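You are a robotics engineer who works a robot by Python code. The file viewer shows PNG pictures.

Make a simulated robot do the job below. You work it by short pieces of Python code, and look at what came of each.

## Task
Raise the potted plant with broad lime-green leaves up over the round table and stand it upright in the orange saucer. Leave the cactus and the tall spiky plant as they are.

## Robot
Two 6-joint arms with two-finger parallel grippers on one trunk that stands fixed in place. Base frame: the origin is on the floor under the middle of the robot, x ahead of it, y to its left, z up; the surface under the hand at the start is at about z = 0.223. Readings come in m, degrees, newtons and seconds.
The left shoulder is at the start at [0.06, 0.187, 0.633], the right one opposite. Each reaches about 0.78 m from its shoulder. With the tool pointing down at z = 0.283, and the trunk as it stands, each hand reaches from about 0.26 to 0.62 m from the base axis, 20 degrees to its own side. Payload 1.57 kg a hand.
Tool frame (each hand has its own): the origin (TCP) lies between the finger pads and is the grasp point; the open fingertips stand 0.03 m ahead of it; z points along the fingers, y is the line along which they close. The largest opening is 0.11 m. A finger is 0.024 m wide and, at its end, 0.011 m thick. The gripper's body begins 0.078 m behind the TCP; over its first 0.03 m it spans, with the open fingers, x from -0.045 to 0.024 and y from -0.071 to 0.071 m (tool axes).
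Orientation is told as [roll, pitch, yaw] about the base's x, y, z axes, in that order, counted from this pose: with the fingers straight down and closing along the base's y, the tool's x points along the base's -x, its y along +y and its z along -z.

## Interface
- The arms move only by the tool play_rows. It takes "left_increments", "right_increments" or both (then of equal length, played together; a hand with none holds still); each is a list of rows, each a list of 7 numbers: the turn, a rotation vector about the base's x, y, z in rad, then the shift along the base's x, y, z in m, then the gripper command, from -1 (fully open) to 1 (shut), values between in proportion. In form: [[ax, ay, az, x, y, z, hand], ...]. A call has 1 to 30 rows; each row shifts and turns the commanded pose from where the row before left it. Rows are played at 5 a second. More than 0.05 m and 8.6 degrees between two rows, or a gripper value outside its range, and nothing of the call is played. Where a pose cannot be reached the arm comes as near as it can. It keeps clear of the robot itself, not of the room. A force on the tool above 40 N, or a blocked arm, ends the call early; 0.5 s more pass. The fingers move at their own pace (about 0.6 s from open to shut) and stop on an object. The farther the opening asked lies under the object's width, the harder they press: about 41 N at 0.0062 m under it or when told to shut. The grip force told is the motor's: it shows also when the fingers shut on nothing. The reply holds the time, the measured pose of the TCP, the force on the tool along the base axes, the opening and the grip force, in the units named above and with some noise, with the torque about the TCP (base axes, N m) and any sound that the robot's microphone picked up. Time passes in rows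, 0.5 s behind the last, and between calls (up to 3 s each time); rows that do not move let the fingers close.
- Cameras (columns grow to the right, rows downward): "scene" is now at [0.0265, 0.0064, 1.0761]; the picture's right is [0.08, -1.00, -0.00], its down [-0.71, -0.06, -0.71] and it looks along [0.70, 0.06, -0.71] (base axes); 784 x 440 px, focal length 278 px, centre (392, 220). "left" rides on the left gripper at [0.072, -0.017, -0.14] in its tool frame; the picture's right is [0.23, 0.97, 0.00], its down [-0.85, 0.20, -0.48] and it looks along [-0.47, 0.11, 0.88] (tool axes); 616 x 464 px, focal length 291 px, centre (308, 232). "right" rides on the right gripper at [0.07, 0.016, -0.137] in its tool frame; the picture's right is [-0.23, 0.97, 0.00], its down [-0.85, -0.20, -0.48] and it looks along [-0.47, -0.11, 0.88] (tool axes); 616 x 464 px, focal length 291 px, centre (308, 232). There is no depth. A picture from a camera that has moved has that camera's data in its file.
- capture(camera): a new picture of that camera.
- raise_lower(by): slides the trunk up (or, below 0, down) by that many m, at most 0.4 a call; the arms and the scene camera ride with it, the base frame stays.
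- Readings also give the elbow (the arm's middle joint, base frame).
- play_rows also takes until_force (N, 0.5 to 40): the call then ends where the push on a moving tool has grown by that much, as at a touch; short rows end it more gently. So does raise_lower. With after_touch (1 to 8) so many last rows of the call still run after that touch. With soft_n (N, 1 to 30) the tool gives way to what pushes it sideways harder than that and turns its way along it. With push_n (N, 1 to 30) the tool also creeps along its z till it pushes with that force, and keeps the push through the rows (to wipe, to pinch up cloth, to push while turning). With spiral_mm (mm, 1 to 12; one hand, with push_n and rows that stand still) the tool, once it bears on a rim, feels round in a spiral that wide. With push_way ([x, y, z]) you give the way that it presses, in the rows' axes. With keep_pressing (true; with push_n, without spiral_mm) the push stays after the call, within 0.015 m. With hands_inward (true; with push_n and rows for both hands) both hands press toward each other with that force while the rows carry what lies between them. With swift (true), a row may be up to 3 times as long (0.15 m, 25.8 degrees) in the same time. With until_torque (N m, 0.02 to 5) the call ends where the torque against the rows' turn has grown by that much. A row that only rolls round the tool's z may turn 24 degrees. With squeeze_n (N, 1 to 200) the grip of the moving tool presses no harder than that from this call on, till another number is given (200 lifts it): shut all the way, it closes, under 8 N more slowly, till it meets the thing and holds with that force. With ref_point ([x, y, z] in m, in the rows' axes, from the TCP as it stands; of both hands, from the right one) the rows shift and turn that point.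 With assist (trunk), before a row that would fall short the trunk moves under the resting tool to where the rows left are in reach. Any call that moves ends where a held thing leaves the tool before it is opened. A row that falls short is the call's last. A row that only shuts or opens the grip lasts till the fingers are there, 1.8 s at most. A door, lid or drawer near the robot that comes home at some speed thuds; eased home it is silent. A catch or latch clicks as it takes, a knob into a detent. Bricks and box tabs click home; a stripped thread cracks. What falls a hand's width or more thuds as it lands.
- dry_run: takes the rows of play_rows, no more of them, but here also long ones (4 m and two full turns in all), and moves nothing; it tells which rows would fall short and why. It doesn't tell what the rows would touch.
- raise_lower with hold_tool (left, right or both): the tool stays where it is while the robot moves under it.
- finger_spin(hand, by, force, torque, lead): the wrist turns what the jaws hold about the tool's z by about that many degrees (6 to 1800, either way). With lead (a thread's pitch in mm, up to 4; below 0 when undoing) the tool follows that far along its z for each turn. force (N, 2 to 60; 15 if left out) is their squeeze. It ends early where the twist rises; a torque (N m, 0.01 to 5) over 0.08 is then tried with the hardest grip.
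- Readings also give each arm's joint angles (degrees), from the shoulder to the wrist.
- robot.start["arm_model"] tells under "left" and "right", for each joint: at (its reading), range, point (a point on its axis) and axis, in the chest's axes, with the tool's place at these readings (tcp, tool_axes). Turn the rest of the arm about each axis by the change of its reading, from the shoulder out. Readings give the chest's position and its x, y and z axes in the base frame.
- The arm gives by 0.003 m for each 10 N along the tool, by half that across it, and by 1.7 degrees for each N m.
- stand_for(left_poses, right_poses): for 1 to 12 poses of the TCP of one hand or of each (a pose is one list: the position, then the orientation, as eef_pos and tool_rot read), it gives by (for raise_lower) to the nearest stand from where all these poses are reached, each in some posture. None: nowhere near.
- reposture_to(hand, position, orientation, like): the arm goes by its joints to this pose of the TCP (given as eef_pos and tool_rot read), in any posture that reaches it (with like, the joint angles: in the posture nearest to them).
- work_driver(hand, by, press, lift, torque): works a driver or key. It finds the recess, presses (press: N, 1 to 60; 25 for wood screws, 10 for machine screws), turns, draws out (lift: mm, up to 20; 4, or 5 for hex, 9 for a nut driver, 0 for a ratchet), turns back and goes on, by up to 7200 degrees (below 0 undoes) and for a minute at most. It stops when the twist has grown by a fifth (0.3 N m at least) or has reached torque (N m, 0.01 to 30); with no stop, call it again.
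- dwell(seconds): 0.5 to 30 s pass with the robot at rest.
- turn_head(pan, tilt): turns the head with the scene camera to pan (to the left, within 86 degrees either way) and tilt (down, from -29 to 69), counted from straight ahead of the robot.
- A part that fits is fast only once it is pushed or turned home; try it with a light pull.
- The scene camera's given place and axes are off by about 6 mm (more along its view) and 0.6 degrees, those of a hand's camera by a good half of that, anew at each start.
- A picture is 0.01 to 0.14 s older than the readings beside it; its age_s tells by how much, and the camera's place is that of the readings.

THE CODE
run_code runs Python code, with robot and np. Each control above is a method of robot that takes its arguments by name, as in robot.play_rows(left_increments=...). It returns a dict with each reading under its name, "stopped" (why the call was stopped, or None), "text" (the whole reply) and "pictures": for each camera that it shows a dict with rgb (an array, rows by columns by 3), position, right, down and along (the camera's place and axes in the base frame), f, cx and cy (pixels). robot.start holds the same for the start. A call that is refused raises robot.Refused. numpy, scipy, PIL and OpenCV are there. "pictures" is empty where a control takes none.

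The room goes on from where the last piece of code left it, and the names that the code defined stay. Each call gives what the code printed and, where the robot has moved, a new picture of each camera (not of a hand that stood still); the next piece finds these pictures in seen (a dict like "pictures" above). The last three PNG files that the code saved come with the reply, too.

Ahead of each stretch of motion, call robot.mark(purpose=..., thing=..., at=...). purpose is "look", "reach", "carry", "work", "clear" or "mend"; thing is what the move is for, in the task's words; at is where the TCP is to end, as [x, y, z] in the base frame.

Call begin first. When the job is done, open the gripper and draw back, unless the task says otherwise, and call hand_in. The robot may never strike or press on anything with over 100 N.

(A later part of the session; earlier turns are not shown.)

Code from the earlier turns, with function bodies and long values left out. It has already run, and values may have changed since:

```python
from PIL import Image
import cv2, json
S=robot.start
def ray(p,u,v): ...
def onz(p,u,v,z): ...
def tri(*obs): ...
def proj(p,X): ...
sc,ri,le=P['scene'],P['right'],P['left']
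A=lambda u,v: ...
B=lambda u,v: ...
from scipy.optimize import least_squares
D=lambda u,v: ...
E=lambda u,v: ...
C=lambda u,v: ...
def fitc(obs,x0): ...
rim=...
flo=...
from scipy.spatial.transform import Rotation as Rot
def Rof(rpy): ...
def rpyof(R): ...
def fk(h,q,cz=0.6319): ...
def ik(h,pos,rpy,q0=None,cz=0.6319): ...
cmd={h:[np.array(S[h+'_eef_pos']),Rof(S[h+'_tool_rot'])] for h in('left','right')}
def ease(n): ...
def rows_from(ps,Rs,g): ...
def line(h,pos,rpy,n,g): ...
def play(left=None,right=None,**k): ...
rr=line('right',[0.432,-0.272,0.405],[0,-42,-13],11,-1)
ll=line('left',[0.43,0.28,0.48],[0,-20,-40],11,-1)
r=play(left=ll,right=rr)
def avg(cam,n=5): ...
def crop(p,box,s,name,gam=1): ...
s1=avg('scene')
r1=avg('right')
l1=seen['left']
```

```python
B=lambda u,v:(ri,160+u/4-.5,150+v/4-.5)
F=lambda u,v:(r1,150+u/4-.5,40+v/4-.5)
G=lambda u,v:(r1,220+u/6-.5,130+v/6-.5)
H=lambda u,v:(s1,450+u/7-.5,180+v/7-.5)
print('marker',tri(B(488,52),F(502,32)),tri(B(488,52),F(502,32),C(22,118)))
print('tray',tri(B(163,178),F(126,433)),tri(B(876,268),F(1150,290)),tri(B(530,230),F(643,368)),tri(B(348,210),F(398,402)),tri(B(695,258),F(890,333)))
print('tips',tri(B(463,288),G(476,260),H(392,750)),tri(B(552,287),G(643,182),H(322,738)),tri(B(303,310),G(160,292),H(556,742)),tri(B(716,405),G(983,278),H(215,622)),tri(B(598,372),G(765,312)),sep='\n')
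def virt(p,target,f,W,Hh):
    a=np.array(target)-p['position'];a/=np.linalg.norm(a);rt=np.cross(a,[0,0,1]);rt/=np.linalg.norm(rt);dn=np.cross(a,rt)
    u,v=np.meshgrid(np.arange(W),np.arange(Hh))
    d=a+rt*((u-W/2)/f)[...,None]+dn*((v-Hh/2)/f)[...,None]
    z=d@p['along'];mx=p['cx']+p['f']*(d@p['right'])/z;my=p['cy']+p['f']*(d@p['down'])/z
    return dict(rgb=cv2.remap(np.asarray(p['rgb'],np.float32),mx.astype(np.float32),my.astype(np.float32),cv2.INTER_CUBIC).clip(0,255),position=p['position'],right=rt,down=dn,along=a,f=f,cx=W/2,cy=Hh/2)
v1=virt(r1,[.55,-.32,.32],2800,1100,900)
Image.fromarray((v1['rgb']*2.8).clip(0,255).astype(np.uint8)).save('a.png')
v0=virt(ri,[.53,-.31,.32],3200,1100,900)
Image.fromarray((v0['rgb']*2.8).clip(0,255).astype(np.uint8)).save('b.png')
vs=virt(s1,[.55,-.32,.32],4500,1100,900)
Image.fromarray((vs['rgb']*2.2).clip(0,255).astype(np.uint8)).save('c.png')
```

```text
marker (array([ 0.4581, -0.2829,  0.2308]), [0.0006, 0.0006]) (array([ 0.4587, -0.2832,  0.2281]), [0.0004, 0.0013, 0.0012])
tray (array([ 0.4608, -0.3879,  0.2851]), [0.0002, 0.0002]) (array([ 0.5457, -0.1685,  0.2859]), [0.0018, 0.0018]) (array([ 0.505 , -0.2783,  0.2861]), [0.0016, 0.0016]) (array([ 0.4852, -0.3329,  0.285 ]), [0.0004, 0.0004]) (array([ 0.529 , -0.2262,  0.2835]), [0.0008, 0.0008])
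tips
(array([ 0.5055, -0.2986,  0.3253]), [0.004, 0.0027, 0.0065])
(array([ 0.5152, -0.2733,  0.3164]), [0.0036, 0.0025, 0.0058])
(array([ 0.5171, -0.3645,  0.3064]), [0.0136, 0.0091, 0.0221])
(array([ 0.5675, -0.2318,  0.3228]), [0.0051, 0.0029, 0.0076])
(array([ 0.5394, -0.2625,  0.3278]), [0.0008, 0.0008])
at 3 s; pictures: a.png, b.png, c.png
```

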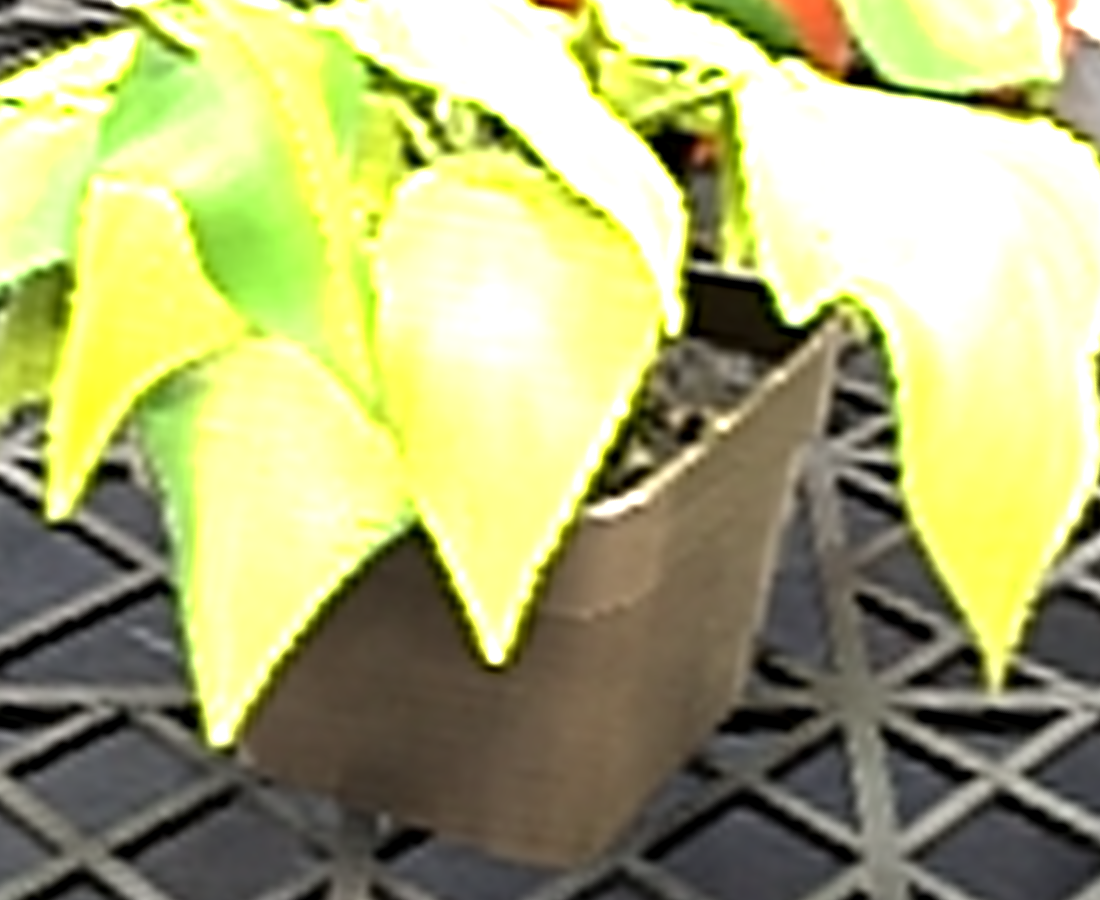

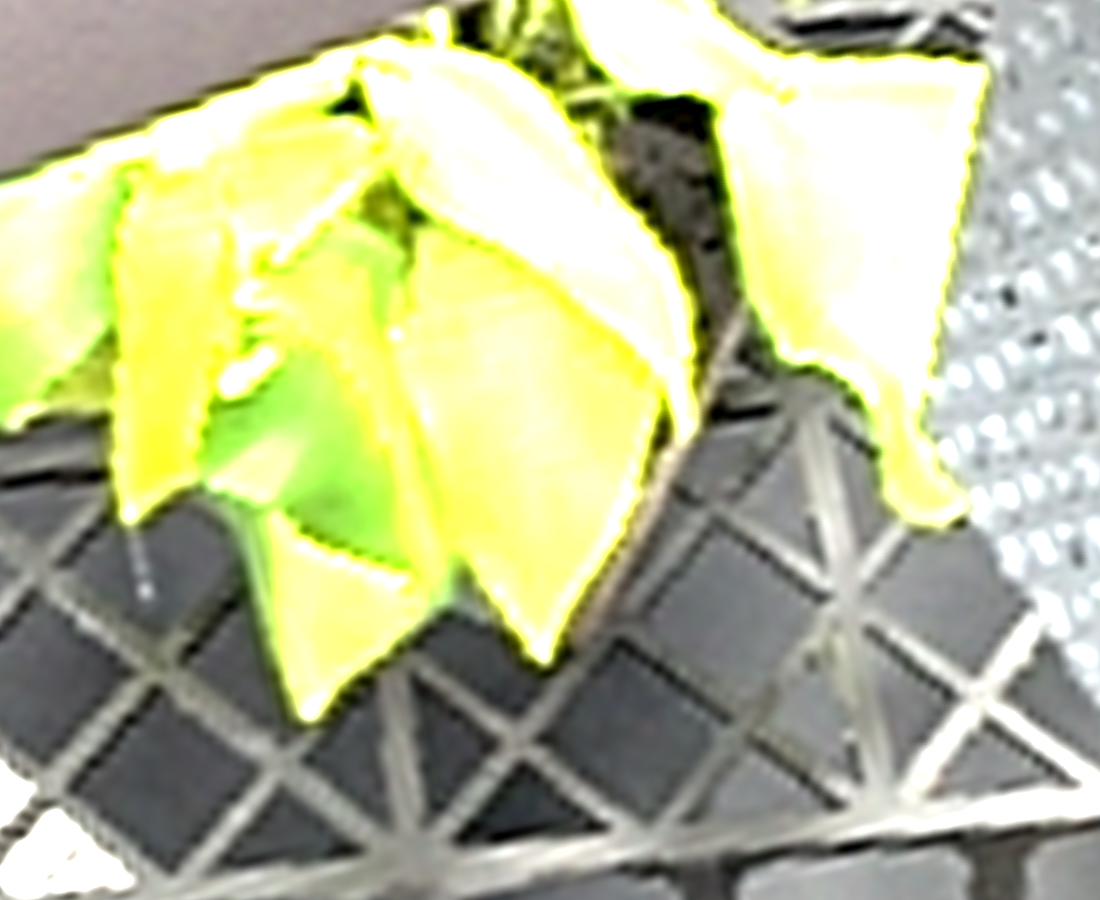

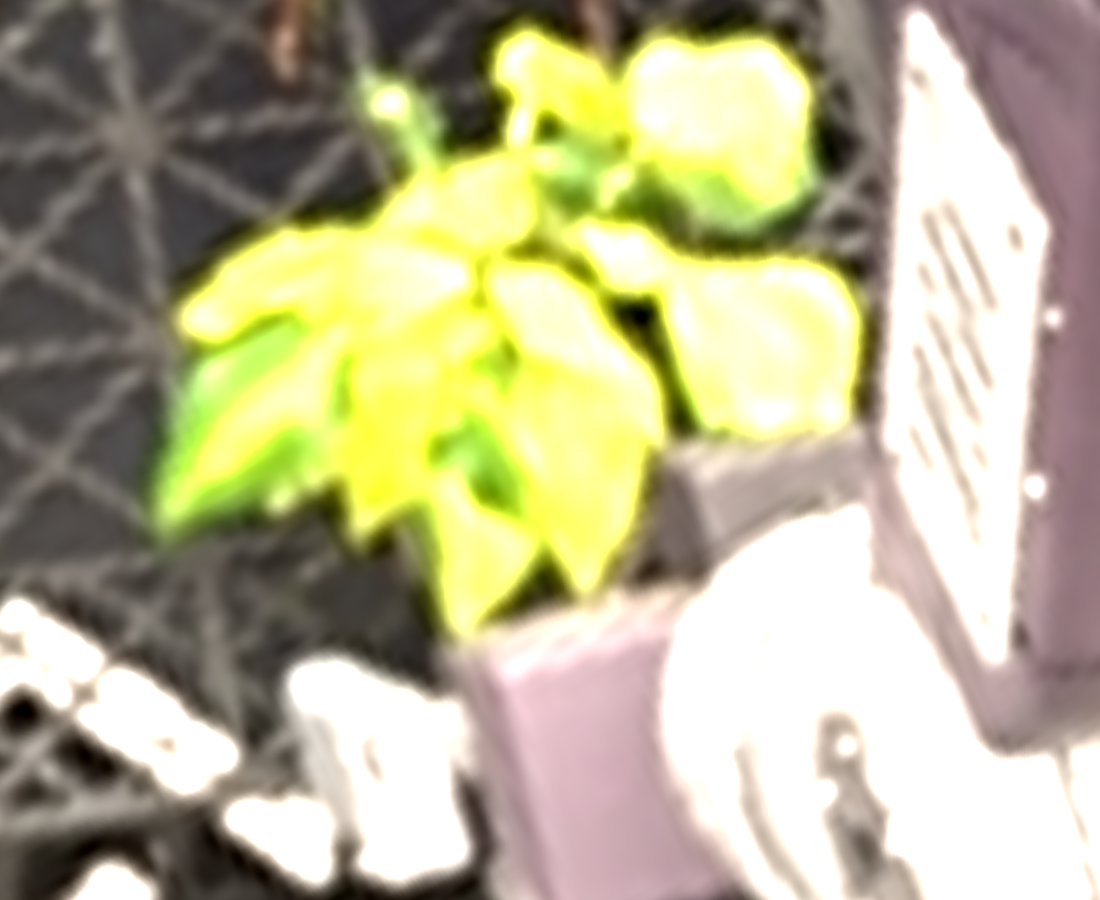

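```python
def sub(p,u,v,w=3):
    g=np.asarray(p['rgb'],np.float32).mean(2);c=np.array([[[u,v]]],np.float32)
    cv2.cornerSubPix(g,c,(w,w),(-1,-1),(3,40,.01));c=c[0,0]
    return c if np.hypot(c[0]-u,c[1]-v)<2.5 else np.array([u,v])
views={'sc':(s1,'s'),'r0':(ri,'r'),'r1':(r1,'r'),'l0':(le,'l'),'l1':(l1,'l')}
pts=[ # on table
 (1,{'sc':(439.5,330.6),'r0':(402,87),'l0':(152,101.5),'l1':(94,160)}),
 (1,{'sc':(494.5,316),'r0':B(488,52)[1:],'r1':F(502,32)[1:],'l0':C(22,118)[1:],'l1':(68,218)}),
 (1,{'r0':B(546,63)[1:],'r1':F(596,26)[1:],'l0':C(78,152)[1:]}),
 (1,{'r0':B(743,107)[1:],'r1':F(922,6)[1:],'l0':C(250,257)[1:]}),
 (1,{'r0':B(677,147)[1:],'r1':F(820,90)[1:],'l0':C(194,265)[1:]}),
 (1,{'r0':(396,103),'l0':C(436,110)[1:],'l1':(101,173)}),
 (1,{'sc':(325,215),'l1':(572,205)}),
 (1,{'sc':(336,244),'l1':(506,142)}),
 (0,{'sc':E(118,643)[1:],'l0':C(1128,317)[1:],'l1':(268.5,98)}),
 (0,{'r0':B(163,178)[1:],'r1':F(126,433)[1:]}),
 (0,{'r0':B(876,268)[1:],'r1':F(1150,290)[1:],'sc':H(66,700)[1:]}),
 (0,{'r0':proj(ri,onz(v0,843,600,.285)),'r1':G(193,165)[1:]}),
]
obs=[(i,k,*(sub(views[k][0],*uv) if t else uv)) for i,(t,d) in enumerate(pts) for k,uv in d.items()]
X0=np.array([tri(*[(views[k][0],u,v) for j,k,u,v in obs if j==i])[0] for i in range(len(pts))])
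def corr(p,e):
    M=np.c_[p['right'],p['down'],p['along']];q=dict(p);q['position']=p['position']+M@e[:3]
    M=M@Rot.from_rotvec(e[3:]).as_matrix();q['right'],q['down'],q['along']=M.T;return q
def res(x):
    e=dict(s=x[:6],r=x[6:12],l=x[12:18]);X=x[19:].reshape(-1,3);V={k:corr(p,e[c]) for k,(p,c) in views.items()}
    o=[(proj(V[k],X[i])-[u,v])/.7 for i,k,u,v in obs]
    o+=[e['s'][:3]/.005,e['s'][3:]/.008,e['r'][:3]/.003,e['r'][3:]/.005,e['l'][:3]/.003,e['l'][3:]/.005,[(x[18]-.2235)/.002]]
    o+=[[(X[i,2]-x[18])/.0005] for i,(t,_) in enumerate(pts) if t]
    return np.concatenate(o)
ba=least_squares(res,np.r_[np.zeros(18),.223,X0.ravel()],loss='soft_l1',x_scale=.003)
ec=dict(s=ba.x[:6],r=ba.x[6:12],l=ba.x[12:18]);print(ec,ba.x[18]);print(ba.x[19:].reshape(-1,3));print(ba.fun[:2*len(obs)].round(1))
r0c,r1c,s1c=corr(ri,ec['r']),corr(r1,ec['r']),corr(s1,ec['s'])
def V1(u,v): o,d=ray(v1,u,v);return (r1c,*proj(r1,o+d))
def V0(u,v): o,d=ray(v0,u,v);return (r0c,*proj(ri,o+d))
zl=ba.x[19:].reshape(-1,3)[-3:,2].mean()
print('base',zl);print(np.array([onz(*V1(*a),zl) for a in[(245,765),(330,795),(430,830),(520,862),(570,868),(605,848),(660,785),(735,700)]]))
for z in(.33,.34,.35):
    print(z);print(np.array([onz(*V1(*a),z)[:2] for a in[(590,515),(640,500),(720,428),(780,372),(838,315),(760,280),(690,268)]]).T);print(np.array([onz(*V0(*a),z)[:2] for a in[(585,635),(660,485),(742,318)]]).T)
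```

```text
{'s': array([ 0.0013,  0.0015, -0.0128, -0.0193, -0.0375, -0.0738]), 'r': array([ 0.0001, -0.0005, -0.008 ,  0.0019, -0.0017,  0.0024]), 'l': array([ 0.0004,  0.0009,  0.0014,  0.0021, -0.0008,  0.0075])} 0.22392144159790064
[[ 0.3954 -0.1049  0.2238]
 [ 0.4565 -0.2833  0.2241]
 [ 0.4655 -0.2647  0.2238]
 [ 0.4981 -0.1976  0.224 ]
 [ 0.5071 -0.2233  0.2239]
 [ 0.4143 -0.1141  0.224 ]
 [ 0.788   0.5406  0.2239]
 [ 0.6229  0.4528  0.2239]
 [ 0.4375  0.1991  0.2233]
 [ 0.4591 -0.3915  0.2802]
 [ 0.5468 -0.1654  0.2822]
 [ 0.5129 -0.3483  0.2765]]
[ -0.4  -3.8   0.    0.    0.   -0.3  -0.3   0.2   0.1   4.3   0.4  -0.3
  -0.6   0.2   0.1   0.6   0.5  -0.8  -0.   -0.1   0.5  -0.1  -0.6  -0.
  -0.5  -0.    0.   -0.3   0.1   0.5  -0.1  -1.    0.1   0.3  -0.1   0.3
  -0.1   0.5   0.1  -0.4   0.2  -0.5 -45.    0.2  -0.2   0.2 -55.3   4.5
  -0.1   0.6   5.9 -13.2   0.2  -0.4   0.1  -0.2   1.3   0.2  -0.7   0.2
  -0.8   0.7   0.8  -0.4   3.8   0.2  -1.6  -0.1   0.8  -0.2]
base 0.27964367165435483
[[ 0.5564 -0.2845  0.2796]
 [ 0.5469 -0.292   0.2796]
 [ 0.5362 -0.3004  0.2796]
 [ 0.5268 -0.3078  0.2796]
 [ 0.5238 -0.3125  0.2796]
 [ 0.5259 -0.3175  0.2796]
 [ 0.5351 -0.3281  0.2796]
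 [ 0.5485 -0.3437  0.2796]]
0.33
[[ 0.5131  0.5142  0.5258  0.5357  0.5468  0.5589  0.5651]
 [-0.3104 -0.3162 -0.3301 -0.3417 -0.3542 -0.3501 -0.3438]]
[[ 0.5     0.5132  0.5288]
 [-0.3007 -0.3174 -0.337 ]]
0.34
[[ 0.4963  0.4973  0.508   0.5171  0.5274  0.5386  0.5443]
 [-0.3036 -0.309  -0.3218 -0.3326 -0.3441 -0.3403 -0.3345]]
[[ 0.4955  0.5082  0.5233]
 [-0.2982 -0.3143 -0.3333]]
0.35
[[ 0.4794  0.4803  0.4901  0.4986  0.508   0.5183  0.5235]
 [-0.2968 -0.3017 -0.3136 -0.3234 -0.334  -0.3305 -0.3252]]
[[ 0.4909  0.5032  0.5178]
 [-0.2956 -0.3113 -0.3296]]
at 3 s; pictures: none, as the robot has not moved
```

```python
pts[6]=(1,{'sc':(325,215),'l1':(468,260)});pts[7]=(1,{'sc':(336,244),'l1':(409,213)})
obs=[(i,k,*(sub(views[k][0],*uv) if t else uv)) for i,(t,d) in enumerate(pts) for k,uv in d.items()]
X0=np.array([tri(*[(views[k][0],u,v) for j,k,u,v in obs if j==i])[0] for i in range(len(pts))])
ba=least_squares(res,np.r_[np.zeros(18),.223,X0.ravel()],loss='soft_l1',x_scale=.003)
ec=dict(s=ba.x[:6],r=ba.x[6:12],l=ba.x[12:18]);print(ec,ba.x[18]);print(ba.x[19:].reshape(-1,3)[-4:]);print(ba.fun[:2*len(obs)].round(1))
r0c,r1c,s1c,l0c=corr(ri,ec['r']),corr(r1,ec['r']),corr(s1,ec['s']),corr(le,ec['l'])
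zl=ba.x[19:].reshape(-1,3)[-3:,2].mean()
mp={id(ri):r0c,id(le):l0c,id(sc):s1c}
print('saucer',fitc([(mp[id(p)],u,v) for p,u,v in rim],[.54,.1,.25,.07]),fitc([(mp[id(p)],u,v) for p,u,v in flo],[.54,.1,.23,.06]))
bo=[V1(*a) for a in[(245,765),(330,795),(430,830),(520,862),(570,868),(605,848),(660,785),(735,700)]]
to=[V1(*a) for a in[(590,515),(640,500),(720,428),(780,372),(838,315),(760,280),(690,268)]]+[V0(*a) for a in[(585,635),(660,485),(742,318)]]
def sd(p,c,a,hw,rc):
    d=p[:2]-c;q=np.abs([d@[np.cos(a),np.sin(a)],d@[-np.sin(a),np.cos(a)]])-(hw-rc)
    return np.linalg.norm(np.maximum(q,0))+min(q.max(),0)-rc
def f(x): return [sd(onz(*o,zl),x[:2],x[2],x[3],.006) for o in bo]+[sd(onz(*o,x[5]),x[:2],x[2],x[4],.007) for o in to]
pf=least_squares(f,[.555,-.315,-.8,.025,.033,.34],x_scale=[.01,.01,.3,.01,.01,.01]);print(zl,pf.x,np.degrees(pf.x[2]),pf.fun)
def sq(c,a,hw,z): return [np.r_[c+hw*2**.5*np.array([np.cos(a+np.pi/4+k*np.pi/2),np.sin(a+np.pi/4+k*np.pi/2)]),z] for k in range(4)]
def show(p,f_,name,x,t=[.55,-.32,.33]):
    v=virt(p,t,f_,1000,850);im=(255*(v['rgb']/255)**.6).astype(np.uint8).copy()
    b,tt=sq(x[:2],x[2],x[3],zl),sq(x[:2],x[2],x[4],x[5])
    for k in range(4):
        for a_,b_ in((b[k],b[k-1]),(tt[k],tt[k-1]),(b[k],tt[k])): cv2.line(im,tuple(map(int,proj(v,a_))),tuple(map(int,proj(v,b_))),(255,0,0),1)
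    Image.fromarray(im).save(name);return v
w1=show(r1c,1500,'a.png',pf.x);w0=show(r0c,1900,'b.png',pf.x);ws=show(s1c,3500,'c.png',pf.x)
```

```text
{'s': array([ 0.0004,  0.0023, -0.0014, -0.0046, -0.0079, -0.0044]), 'r': array([-0.0006, -0.    , -0.0075,  0.0025, -0.0023,  0.0018]), 'l': array([0.0001, 0.0005, 0.0003, 0.0029, 0.0005, 0.0042])} 0.22356366296335994
[[ 0.4364  0.1991  0.2233]
 [ 0.4592 -0.3926  0.2803]
 [ 0.5457 -0.1669  0.2831]
 [ 0.5129 -0.3493  0.2765]]
[ 0.4 -0.5  0.2 -0.2  0.  -0.  -0.1  0.2 -0.1  0.6  0.3 -0.1 -0.7  0.2
  0.2  0.4  0.4 -1.  -0.   0.1  0.5 -0.1 -0.5 -0.2 -0.5  0.1  0.1 -0.4
 -0.1  0.4 -0.  -0.7  0.2  0.3 -0.2  0.2 -0.1  0.3 -0.  -0.2  0.3 -0.5
 -0.2 -0.8 -0.1 -0.3 -6.4  1.1 -0.2  0.8  1.3 -0.   0.3 -0.1  0.1  0.
  1.2  0.2 -0.6  0.2 -1.2  0.2  0.5 -0.1 -0.1  0.  -1.7 -0.1  0.8 -0.2]
saucer (array([0.5425, 0.1   , 0.2504, 0.0744]), np.float64(0.0031)) (array([0.5431, 0.0995, 0.2313, 0.0598]), np.float64(0.0008))
0.279969897140557 [ 0.5516 -0.3136 -0.979   0.0219  0.0336  0.3304] -56.094187731180675 [ 0.0001 -0.0019 -0.0029 -0.0028  0.0014  0.0025  0.0008  0.003  -0.0026
 -0.0002 -0.0021 -0.0038 -0.0024  0.0007 -0.001   0.0085  0.001  -0.0011]
at 3 s; pictures: a.png, b.png, c.png
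```

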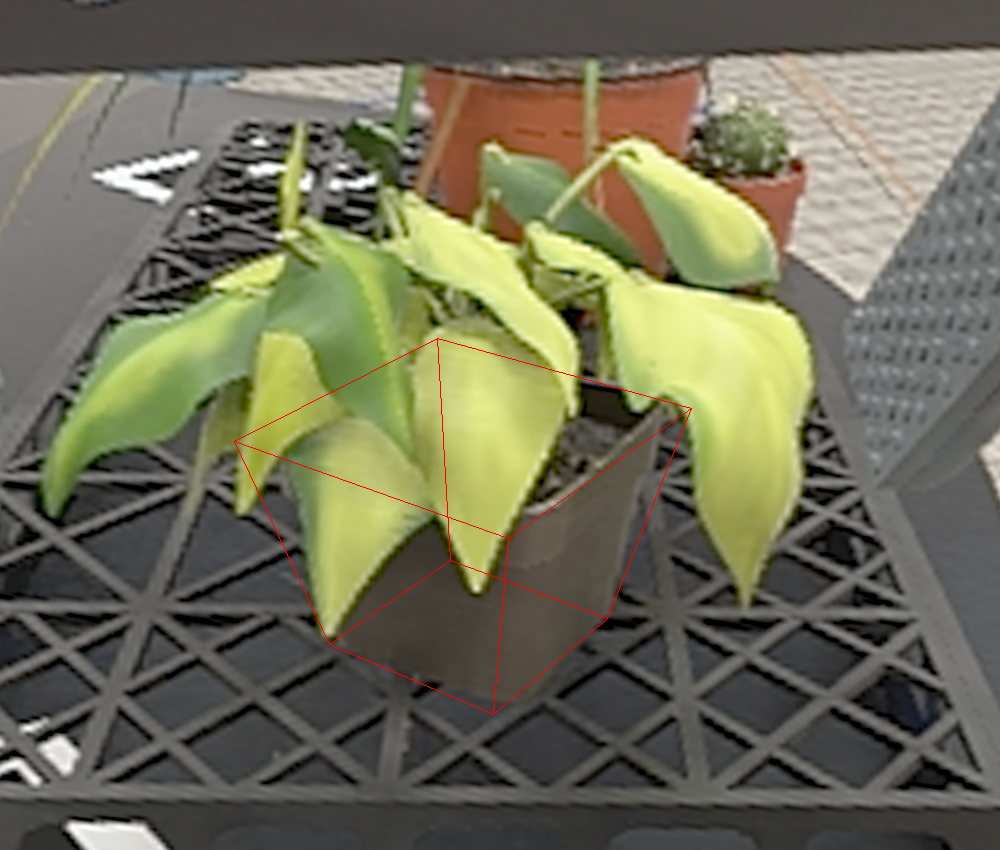

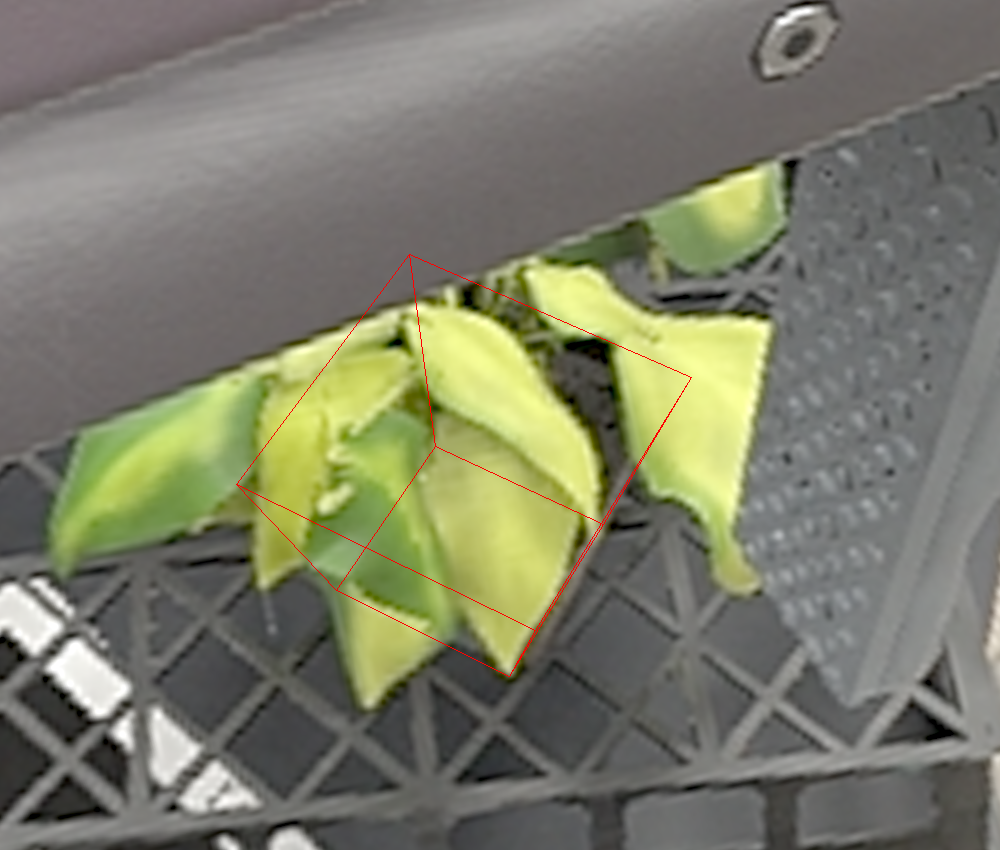

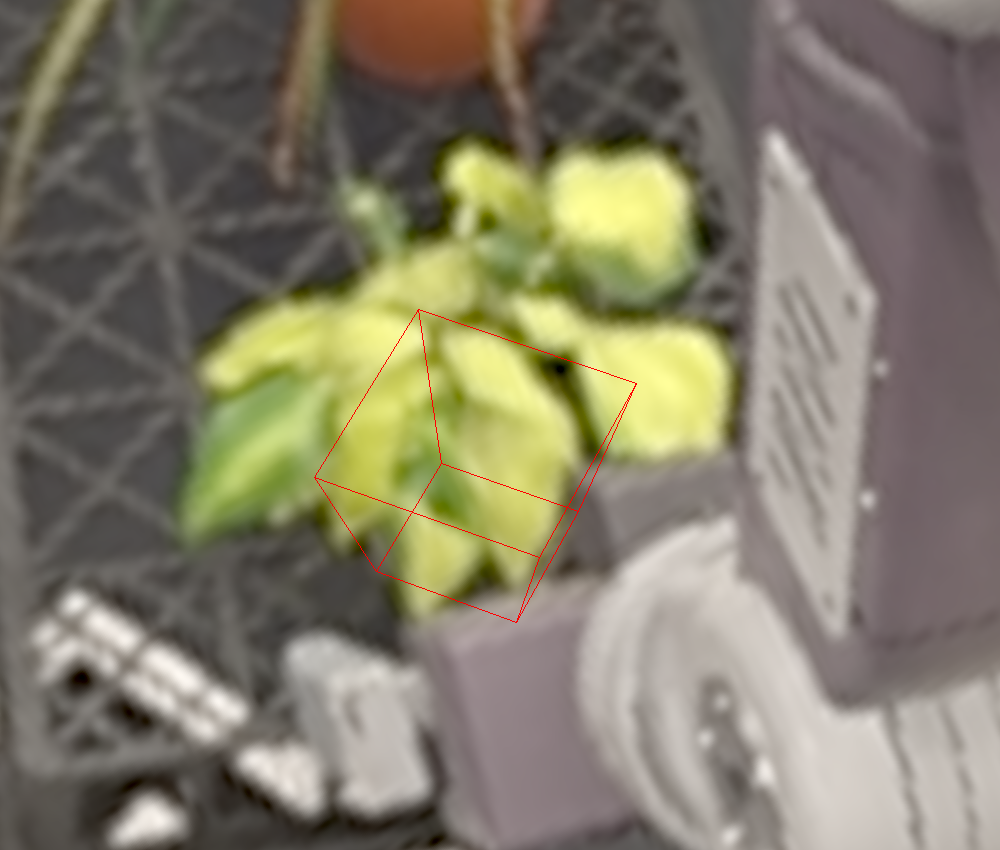

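```python
to=to[:7]+to[8:]
pf=least_squares(f,[.555,-.315,-.8,.025,.033,.34],x_scale=[.01,.01,.3,.01,.01,.01]);print(zl,pf.x,np.degrees(pf.x[2]),pf.fun)
w1=show(r1c,1500,'a.png',pf.x)
qn=r['right_joint angles']
for cz in (0.475,0.55,0.6319):
  for pit in (-35,-40,-45,-50,-55,-60):
    ax=Rof([0,pit,-51])[:,2];g=np.array([.553,-.315,.315])
    print(cz,pit,*ik('right',g+[-.05,.062,.02],[0,pit,-51],qn,cz=cz),*ik('right',g,[0,pit,-51],qn,cz=cz),'| flip',*min([ik('right',g,[0,pit,-51],[0,60,0,110,s*120,60,t*120],cz=cz) for s in(1,-1) for t in(1,-1)],key=lambda a:a[1]))
```

```text
0.279969897140557 [ 0.553  -0.316  -0.8653  0.0227  0.0307  0.3299] -49.57736257139806 [ 0.0011 -0.0009 -0.0004  0.0001  0.0001 -0.0001 -0.0003 -0.0001 -0.0006
 -0.0005 -0.0003 -0.0003 -0.0002  0.     -0.0007  0.0011  0.0019]
0.475 -35 [ -6.8  30.2   0.  110.1 120.8 -34.4 -73.4] 0.0 [  2.8  40.    0.   96.4 124.  -31.  -85.7] 0.0 | flip [  2.8  40.    0.   96.4 124.  -31.  -85.7] 0.0
0.475 -40 [ -9.1  30.8   0.  113.1 109.3 -36.1 -60.3] 0.0 [  1.   40.1   0.  100.2 109.4 -31.5 -69.9] 0.0 | flip [  1.   40.1   0.  100.2 109.4 -31.5 -69.9] 0.0
0.475 -45 [-11.4  31.9   0.  115.6  99.5 -39.4 -48.7] 0.0 [ -0.8  40.7   0.  103.5  96.3 -34.  -55.6] 0.0 | flip [ -0.8  40.7   0.  103.5  96.3 -34.  -55.6] 0.0
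0.475 -50 [-13.5  33.6   0.  117.6  91.8 -43.8 -39. ] 0.0 [ -2.5  41.8   0.  106.1  85.9 -38.1 -43.8] 0.0 | flip [ -2.5  41.8   0.  106.1  85.9 -38.1 -43.8] 0.0
0.475 -55 [-15.6  35.8   0.  119.2  86.  -48.8 -31.1] 0.0 [ -4.2  43.6   0.  108.2  78.3 -43.3 -34.5] 0.0 | flip [ -4.2  43.6   0.  108.2  78.3 -43.3 -34.5] 0.0
0.475 -60 [-17.4  38.5   0.  120.2  81.9 -54.4 -24.6] 0.0 [ -5.6  45.8   0.  109.6  72.8 -49.2 -27.4] 0.0 | flip [ -5.6  45.8   0.  109.6  72.8 -49.2 -27.4] 0.0
0.55 -35 [ -6.8  41.5   0.  111.4 101.9 -29.7 -51.2] 0.0 [  2.8  50.5   0.   96.5 106.5 -26.5 -65.7] 0.0 | flip [  2.8  50.5   0.   96.5 106.5 -26.5 -65.7] 0.0
0.55 -40 [ -9.1  42.8   0.  113.6  91.5 -33.9 -38.7] 0.0 [  1.   51.2   0.   99.5  91.8 -29.5 -49.6] 0.0 | flip [  1.   51.2   0.   99.5  91.8 -29.5 -49.6] 0.0
0.55 -45 [-11.4  44.5   0.  115.2  84.3 -39.  -29.2] 0.0 [ -0.8  52.4   0.  101.9  81.2 -34.2 -37.4] 0.0 | flip [ -0.8  52.4   0.  101.9  81.2 -34.2 -37.4] 0.0
0.55 -50 [-13.6  46.8   0.  116.3  79.5 -44.7 -21.9] 0.0 [ -2.5  54.1   0.  103.7  73.9 -39.9 -28.4] 0.0 | flip [ -2.5  54.1   0.  103.7  73.9 -39.9 -28.4] 0.0
0.55 -55 [-15.6  49.6   0.  116.8  76.5 -50.6 -16.3] 0.0 [ -4.2  56.4   0.  104.7  69.1 -46.  -21.8] 0.0 | flip [  -4.1   56.4    0.   104.8 -110.9   46.   158.3] 0.0
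0.55 -60 [-16.9  51.8   0.  116.8  74.9 -55.  -12.9] 0.0045 [ -5.6  59.1   0.  105.1  66.1 -52.3 -16.8] 0.0 | flip [  -5.6   59.     0.   105.1 -113.9   52.3  163.2] 0.0
0.6319 -35 [ -6.8  55.9   0.  107.7  83.  -29.2 -29.5] 0.0 [  2.8  63.9   0.   91.4  89.4 -25.3 -46.8] 0.0 | flip [  2.8  63.9   0.   91.4  89.4 -25.3 -46.8] 0.0
0.6319 -40 [ -9.1  57.6   0.  109.   76.6 -34.9 -20.6] 0.0 [  0.9  65.    0.   93.7  77.9 -30.2 -33.6] 0.0 | flip [  0.9  65.    0.   93.7  77.9 -30.2 -33.6] 0.0
0.6319 -45 [-11.4  59.8   0.  109.7  72.9 -40.9 -14.3] 0.0 [ -0.8  66.7   0.   95.2  70.8 -36.1 -24.6] 0.0 | flip [ -0.8  66.7   0.   95.2  70.8 -36.1 -24.6] 0.0
0.6319 -50 [-13.6  62.4   0.  109.8  71.  -47.   -9.7] 0.0 [ -2.6  68.8   0.   95.9  66.4 -42.2 -18.4] 0.0 | flip [ -2.6  68.8   0.   95.9  66.4 -42.2 -18.4] 0.0
0.6319 -55 [-15.6  65.4   0.  109.2  70.3 -53.   -6.3] 0.0 [ -4.2  71.4   0.   95.9  63.9 -48.5 -14. ] 0.0 | flip [  -4.2   71.4    0.    95.9 -116.1   48.5  166. ] 0.0
0.6319 -60 [-16.3  66.7   0.  108.   71.2 -55.   -6.4] 0.011 [ -5.6  74.4   0.   95.1  62.5 -54.6 -10.8] 0.0 | flip [  -5.6   74.4    0.    95.1 -117.5   54.6  169.2] 0.0
at 3 s; pictures: a.png
```

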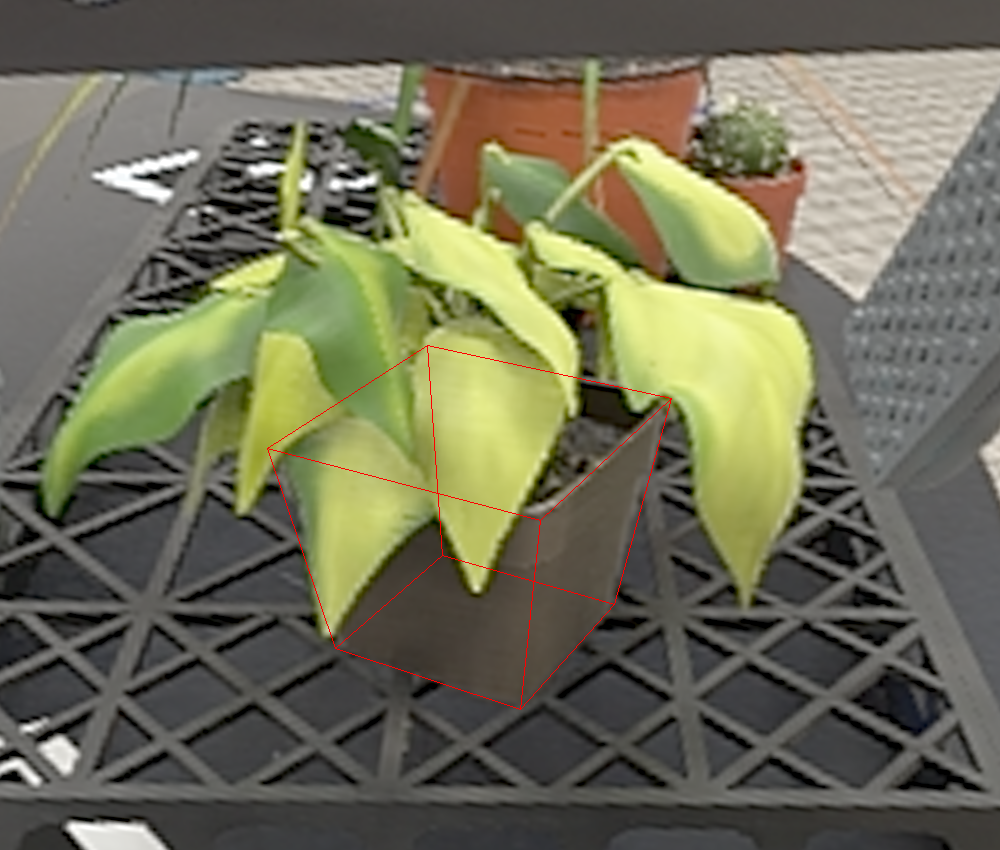

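```python
yaw=-50;av=np.array([np.cos(np.radians(yaw)),np.sin(np.radians(yaw)),0]);bv=np.array([-av[1],av[0],0])
pre=np.array([.553,-.316,.347])-0.102*av
print(pre,ik('right',pre,[0,-54,yaw],qn))
rr=line('right',pre,[0,-54,yaw],10,np.linspace(-1,-.6,10))
d=robot.dry_run(right_increments=rr)['text'];print(d)
if d.startswith('every'):
    robot.mark(purpose='reach',thing='potted plant with broad lime-green leaves',at=list(map(float,pre)))
    r=play(right=rr)
    r2=avg('right',3);r2c=corr(r2,ec['r']);w2=show(r2c,1200,'a.png',pf.x)
```

```text
[ 0.4874 -0.2379  0.347 ] (array([-18.3,  61.8,   0. , 114.3,  71. , -52.6,  -4.6]), 0.0)
every row is in reach
time: 6.0
left_eef_pos: [0.4298, 0.2801, 0.4805]
left_tool_rot: [0.0, -20.0, -39.6]
left_wrist_force: [-0.9, 0.0, -0.1]
left_ft_torque: [0.04, -0.04, 0.02]
left_finger_gap: 0.1099
left_grasp_force: 0.1
left_joint angles: [25.5, 24.4, 0.0, 114.9, 31.7, 36.3, -90.3]
left_elbow: [0.194, 0.2524, 0.8799]
right_eef_pos: [0.4847, -0.2367, 0.3468]
right_tool_rot: [-0.2, -54.2, -49.8]
right_wrist_force: [-0.9, -0.7, -0.7]
right_ft_torque: [-0.02, -0.02, 0.02]
right_finger_gap: 0.087
right_grasp_force: 0.0
right_joint angles: [-18.7, 61.6, 0.0, 114.8, 71.4, -53.0, -4.3]
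right_elbow: [0.3131, -0.1008, 0.7401]
right joints allow a turn about the tool's z of: [170.0, -160.0]
trunk travel left (down, up): [-0.161, 0.829]
chest position: [0.0003, -0.0003, 0.6323]
chest axes: [[1.0, 0.0, -0.0014], [0.0, 1.0, -0.0007], [0.0014, 0.0007, 1.0]]
head pan, tilt: [4.6, 45.1]
at 6 s; pictures: scene, right, a.png
```

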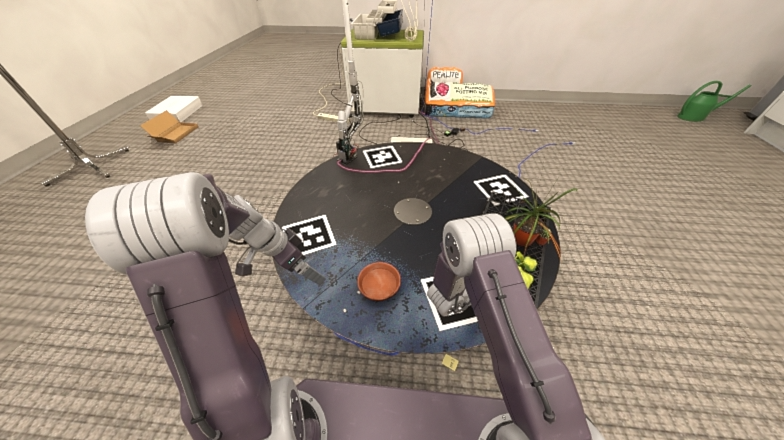

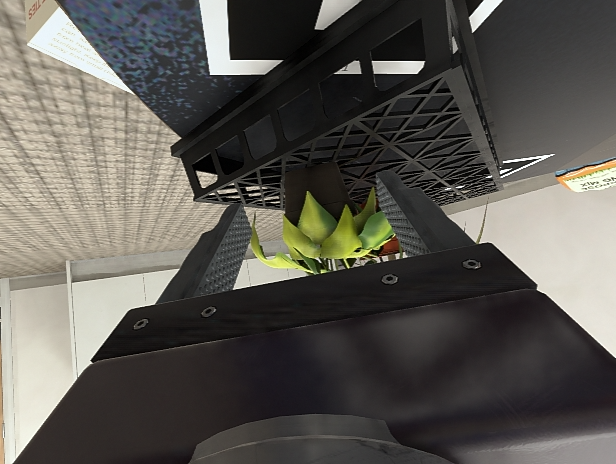

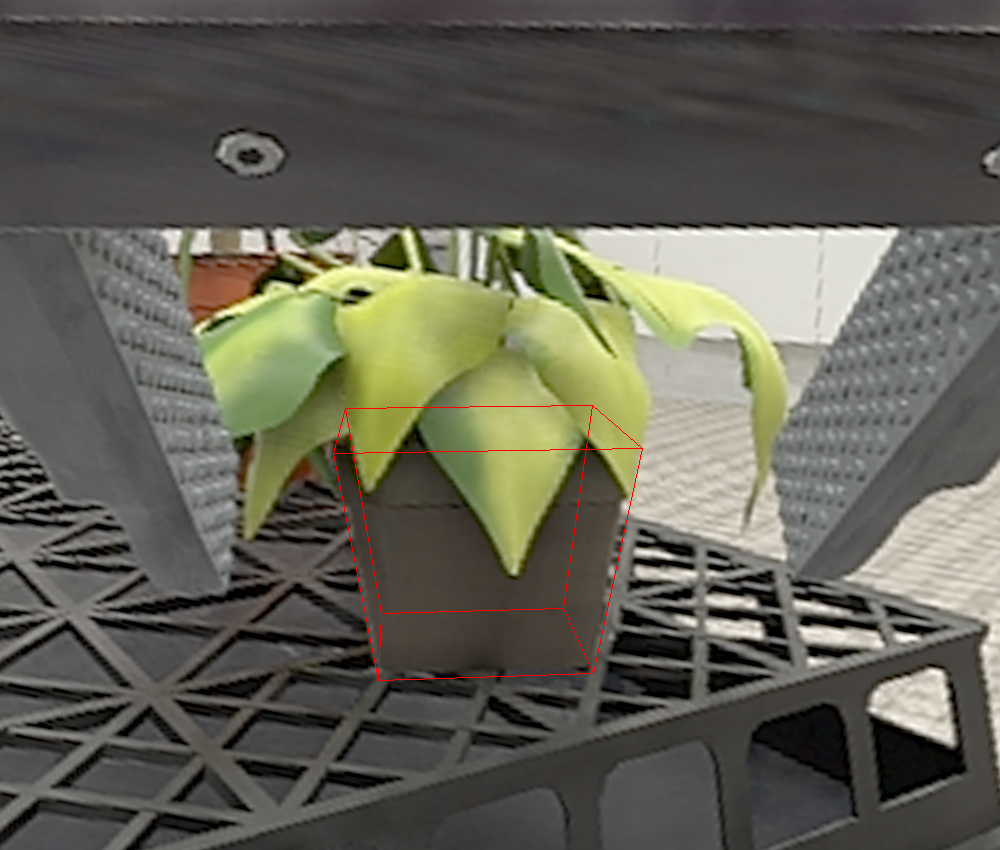

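```python
def W(w,p,u,v): o,d=ray(w,u,v);return (p,*proj(p,o+d))
print('tray corner',tri((r0c,*B(163,178)[1:]),(r1c,*F(126,433)[1:]),(w2,986,624)))
print('tray corner2',tri((r0c,*B(876,268)[1:]),(r1c,*F(1150,290)[1:]),(r2c,461,66)))
for a,b in(((330,640),(514,577)),((478,595),(627,497)),((241,516),(370,492)),((746,607),(747,527)),((190,505),(249,540))): 
    x,e=tri((w1,*a),(w2,*b));print(x,e,(x-[.553,-.316,0])@av,(x-[.553,-.316,0])@bv)
Rt=Rof(r['right_tool_rot']);pt=np.array(r['right_eef_pos'])
for s in(1,-1): print([proj(w2,pt+Rt@[x,s*.0435,.03]).round() for x in(-.012,0,.012)])
g=np.array([.5535,-.315,.315])-0.002*av
n=14;s=ease(n);p0=cmd['right'][0]
ps=[np.r_[(p0+(g-p0)*a)[:2],p0[2]+(g[2]-p0[2])*(1-(1-a)**2)] for a in s]
rr=rows_from(ps,[cmd['right'][1]]*(n+1),-.6)
print([ik('right',p,[0,-54,yaw],r['right_joint angles'])[0][5] for p in ps[::2]])
print(robot.dry_run(right_increments=rr)['text'])
```

```text
tray corner (array([ 0.4596, -0.3928,  0.2806]), [0.001, 0.0008, 0.001])
tray corner2 (array([ 0.5458, -0.1664,  0.2835]), [0.0006, 0.001, 0.0008])
[ 0.5132 -0.273   0.3116] [0.0004, 0.0004] -0.05852285791964035 -0.0028487016196141884
[ 0.504  -0.2979  0.3221] [0.0014, 0.0014] -0.04536199729509396 -0.025901721977503595
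[ 0.5384 -0.2631  0.3259] [0.0002, 0.0002] -0.04990845014241745 0.02281921568288081
[ 0.5044 -0.3539  0.3058] [0.0005, 0.0005] -0.0022063934365566125 -0.061591410342702234
[ 0.5652 -0.2576  0.3148] [0.0006, 0.0006] -0.03689498663997255 0.04688453861174543
[array([243., 446.]), array([239., 516.]), array([235., 590.])]
[array([778., 438.]), array([789., 505.]), array([801., 575.])]
[np.float64(-52.6), np.float64(-52.5), np.float64(-52.1), np.float64(-51.4), np.float64(-50.2), np.float64(-48.8), np.float64(-47.8), np.float64(-47.4)]
every row is in reach
at 6 s; pictures: scene
```

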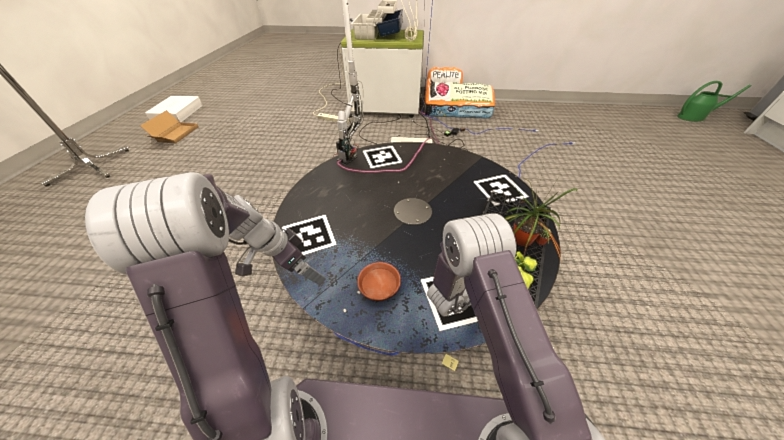

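```python
robot.mark(purpose='reach',thing='potted plant with broad lime-green leaves',at=list(map(float,g)))
print((ps[8]-g)@av)
r=play(right=rr[:8],until_force=3)
r3=avg('right',3);r3c=corr(r3,ec['r']);w3=show(r3c,1000,'a.png',pf.x)
```

```text
-0.03870110002070306
time: 9.3
left_eef_pos: [0.4298, 0.2799, 0.4806]
left_tool_rot: [0.0, -20.0, -39.6]
left_wrist_force: [-0.3, 0.0, -0.1]
left_ft_torque: [0.02, -0.01, 0.01]
left_finger_gap: 0.1099
left_grasp_force: 0.1
left_joint angles: [25.5, 24.4, 0.0, 114.9, 31.7, 36.3, -90.3]
left_elbow: [0.194, 0.2524, 0.8799]
right_eef_pos: [0.5258, -0.2845, 0.3206]
right_tool_rot: [-0.3, -54.0, -49.8]
right_wrist_force: [0.5, 0.1, -0.9]
right_ft_torque: [0.01, 0.02, 0.01]
right_finger_gap: 0.087
right_grasp_force: 0.1
right_joint angles: [-9.1, 68.1, 0.0, 104.3, 64.5, -50.6, -8.6]
right_elbow: [0.3337, -0.1433, 0.7056]
right joints allow a turn about the tool's z of: [180.0, -160.0]
trunk travel left (down, up): [-0.161, 0.829]
chest position: [0.0004, -0.0004, 0.6323]
chest axes: [[1.0, 0.0, -0.0016], [0.0, 1.0, -0.0005], [0.0016, 0.0005, 1.0]]
head pan, tilt: [4.6, 45.1]
at 9 s; pictures: scene, right, a.png
```

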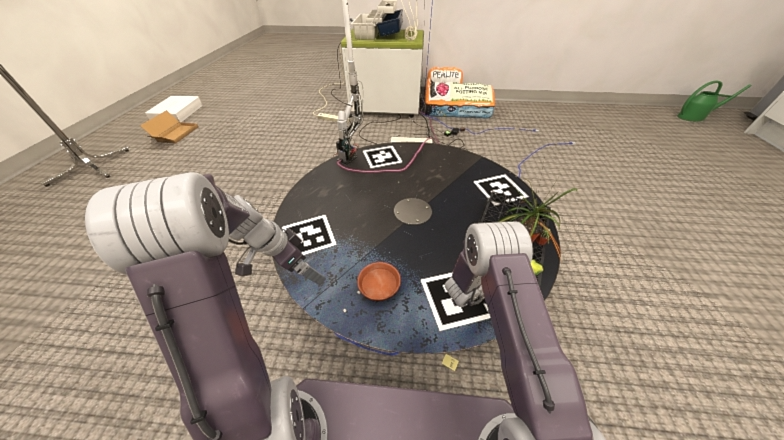

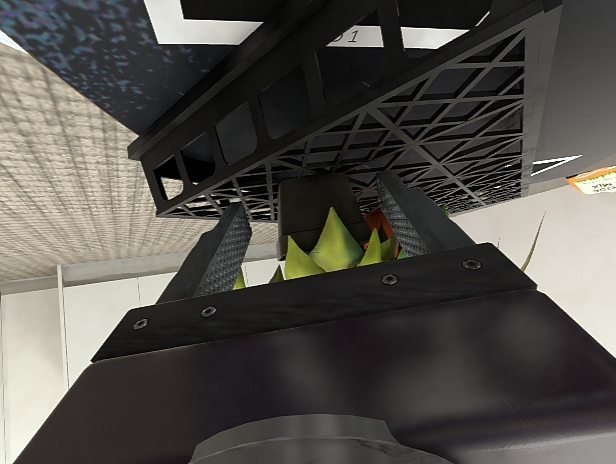

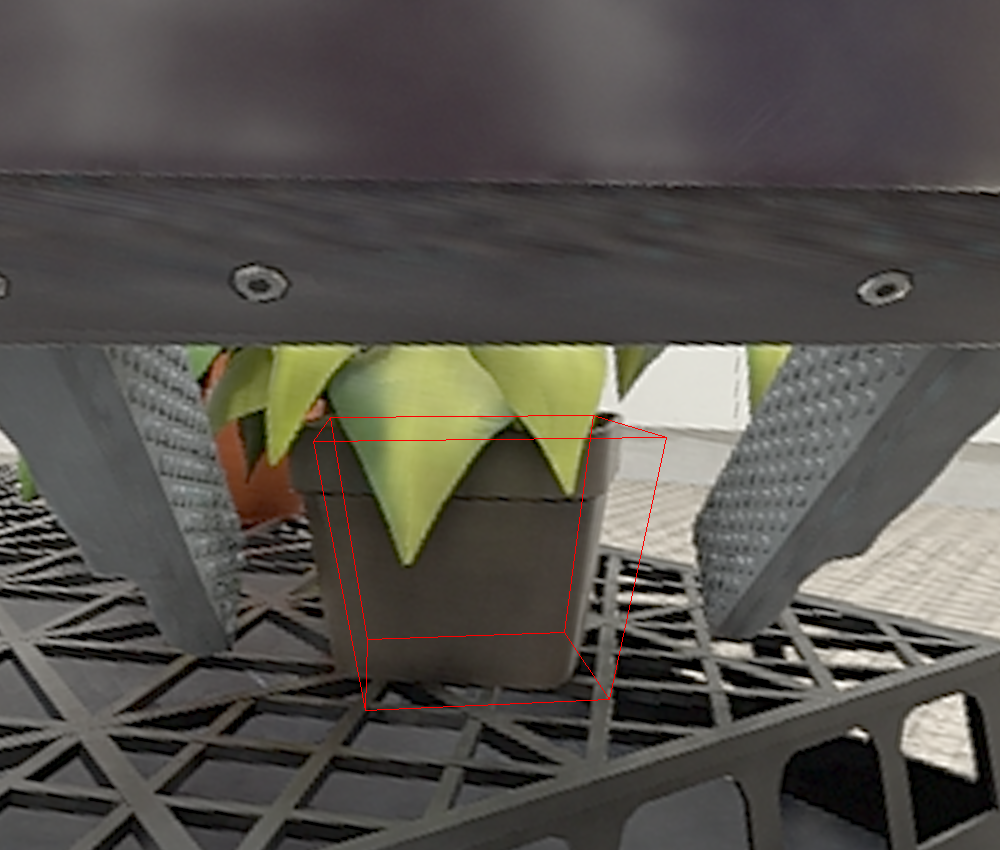

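```python
T={k:tri((w1,*a),(w2,*b))[0] for k,(a,b) in dict(T2=((330,640),(514,577)),T1=((478,595),(627,497)),T5=((241,516),(370,492)),T3=((746,607),(747,527)),T6=((190,505),(249,540))).items()}
T['T4']=tri((w1,53,518),(w0,62,577))[0]
for k,x in T.items():print(k,x,proj(w3,x))
c0=np.array([.553,-.316,.282])
def mv(X,x): return c0+Rot.from_rotvec([0,0,x[2]]).apply(X-c0)+[x[0],x[1],0]
o3=dict(T2=(408,566),T1=(571,494),T5=(273,465),T4=(28,500))
m=least_squares(lambda x:np.concatenate([proj(w3,mv(T[k],x))-uv for k,uv in o3.items()]),[0,0,0.]);print(m.x,np.degrees(m.x[2]),m.fun)
print([onz(w3,*a,.281) for a in((350,679),(450,685),(555,689))])
x3=pf.x.copy();x3[:3]+=m.x
w3b=show(r3c,700,'a.png',x3)
s3=avg('scene');crop(s3,(430,180,590,330),6,'b.png',.7)
l3=avg('left');crop(l3,(0,200,120,340),6,'c.png',.7)
```

```text
T2 [ 0.5132 -0.273   0.3116] [532.081  579.4237]
T1 [ 0.504  -0.2979  0.3221] [661.3645 493.5098]
T5 [ 0.5384 -0.2631  0.3259] [356.6316 478.0173]
T3 [ 0.5044 -0.3539  0.3058] [770.1984 538.8593]
T6 [ 0.5652 -0.2576  0.3148] [210.3818 537.8396]
T4 [ 0.5639 -0.2298  0.3185] [ 57.1143 543.5024]
[ 0.0043 -0.007  -0.3347] -19.177464831554843 [-1.0548  1.2576 -3.7716 -0.8447  3.6566  0.4901  1.402   8.9454]
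[array([ 0.5675, -0.2932,  0.281 ]), array([ 0.5491, -0.3011,  0.281 ]), array([ 0.531 , -0.3103,  0.281 ])]
at 9 s; pictures: a.png, b.png, c.png
```

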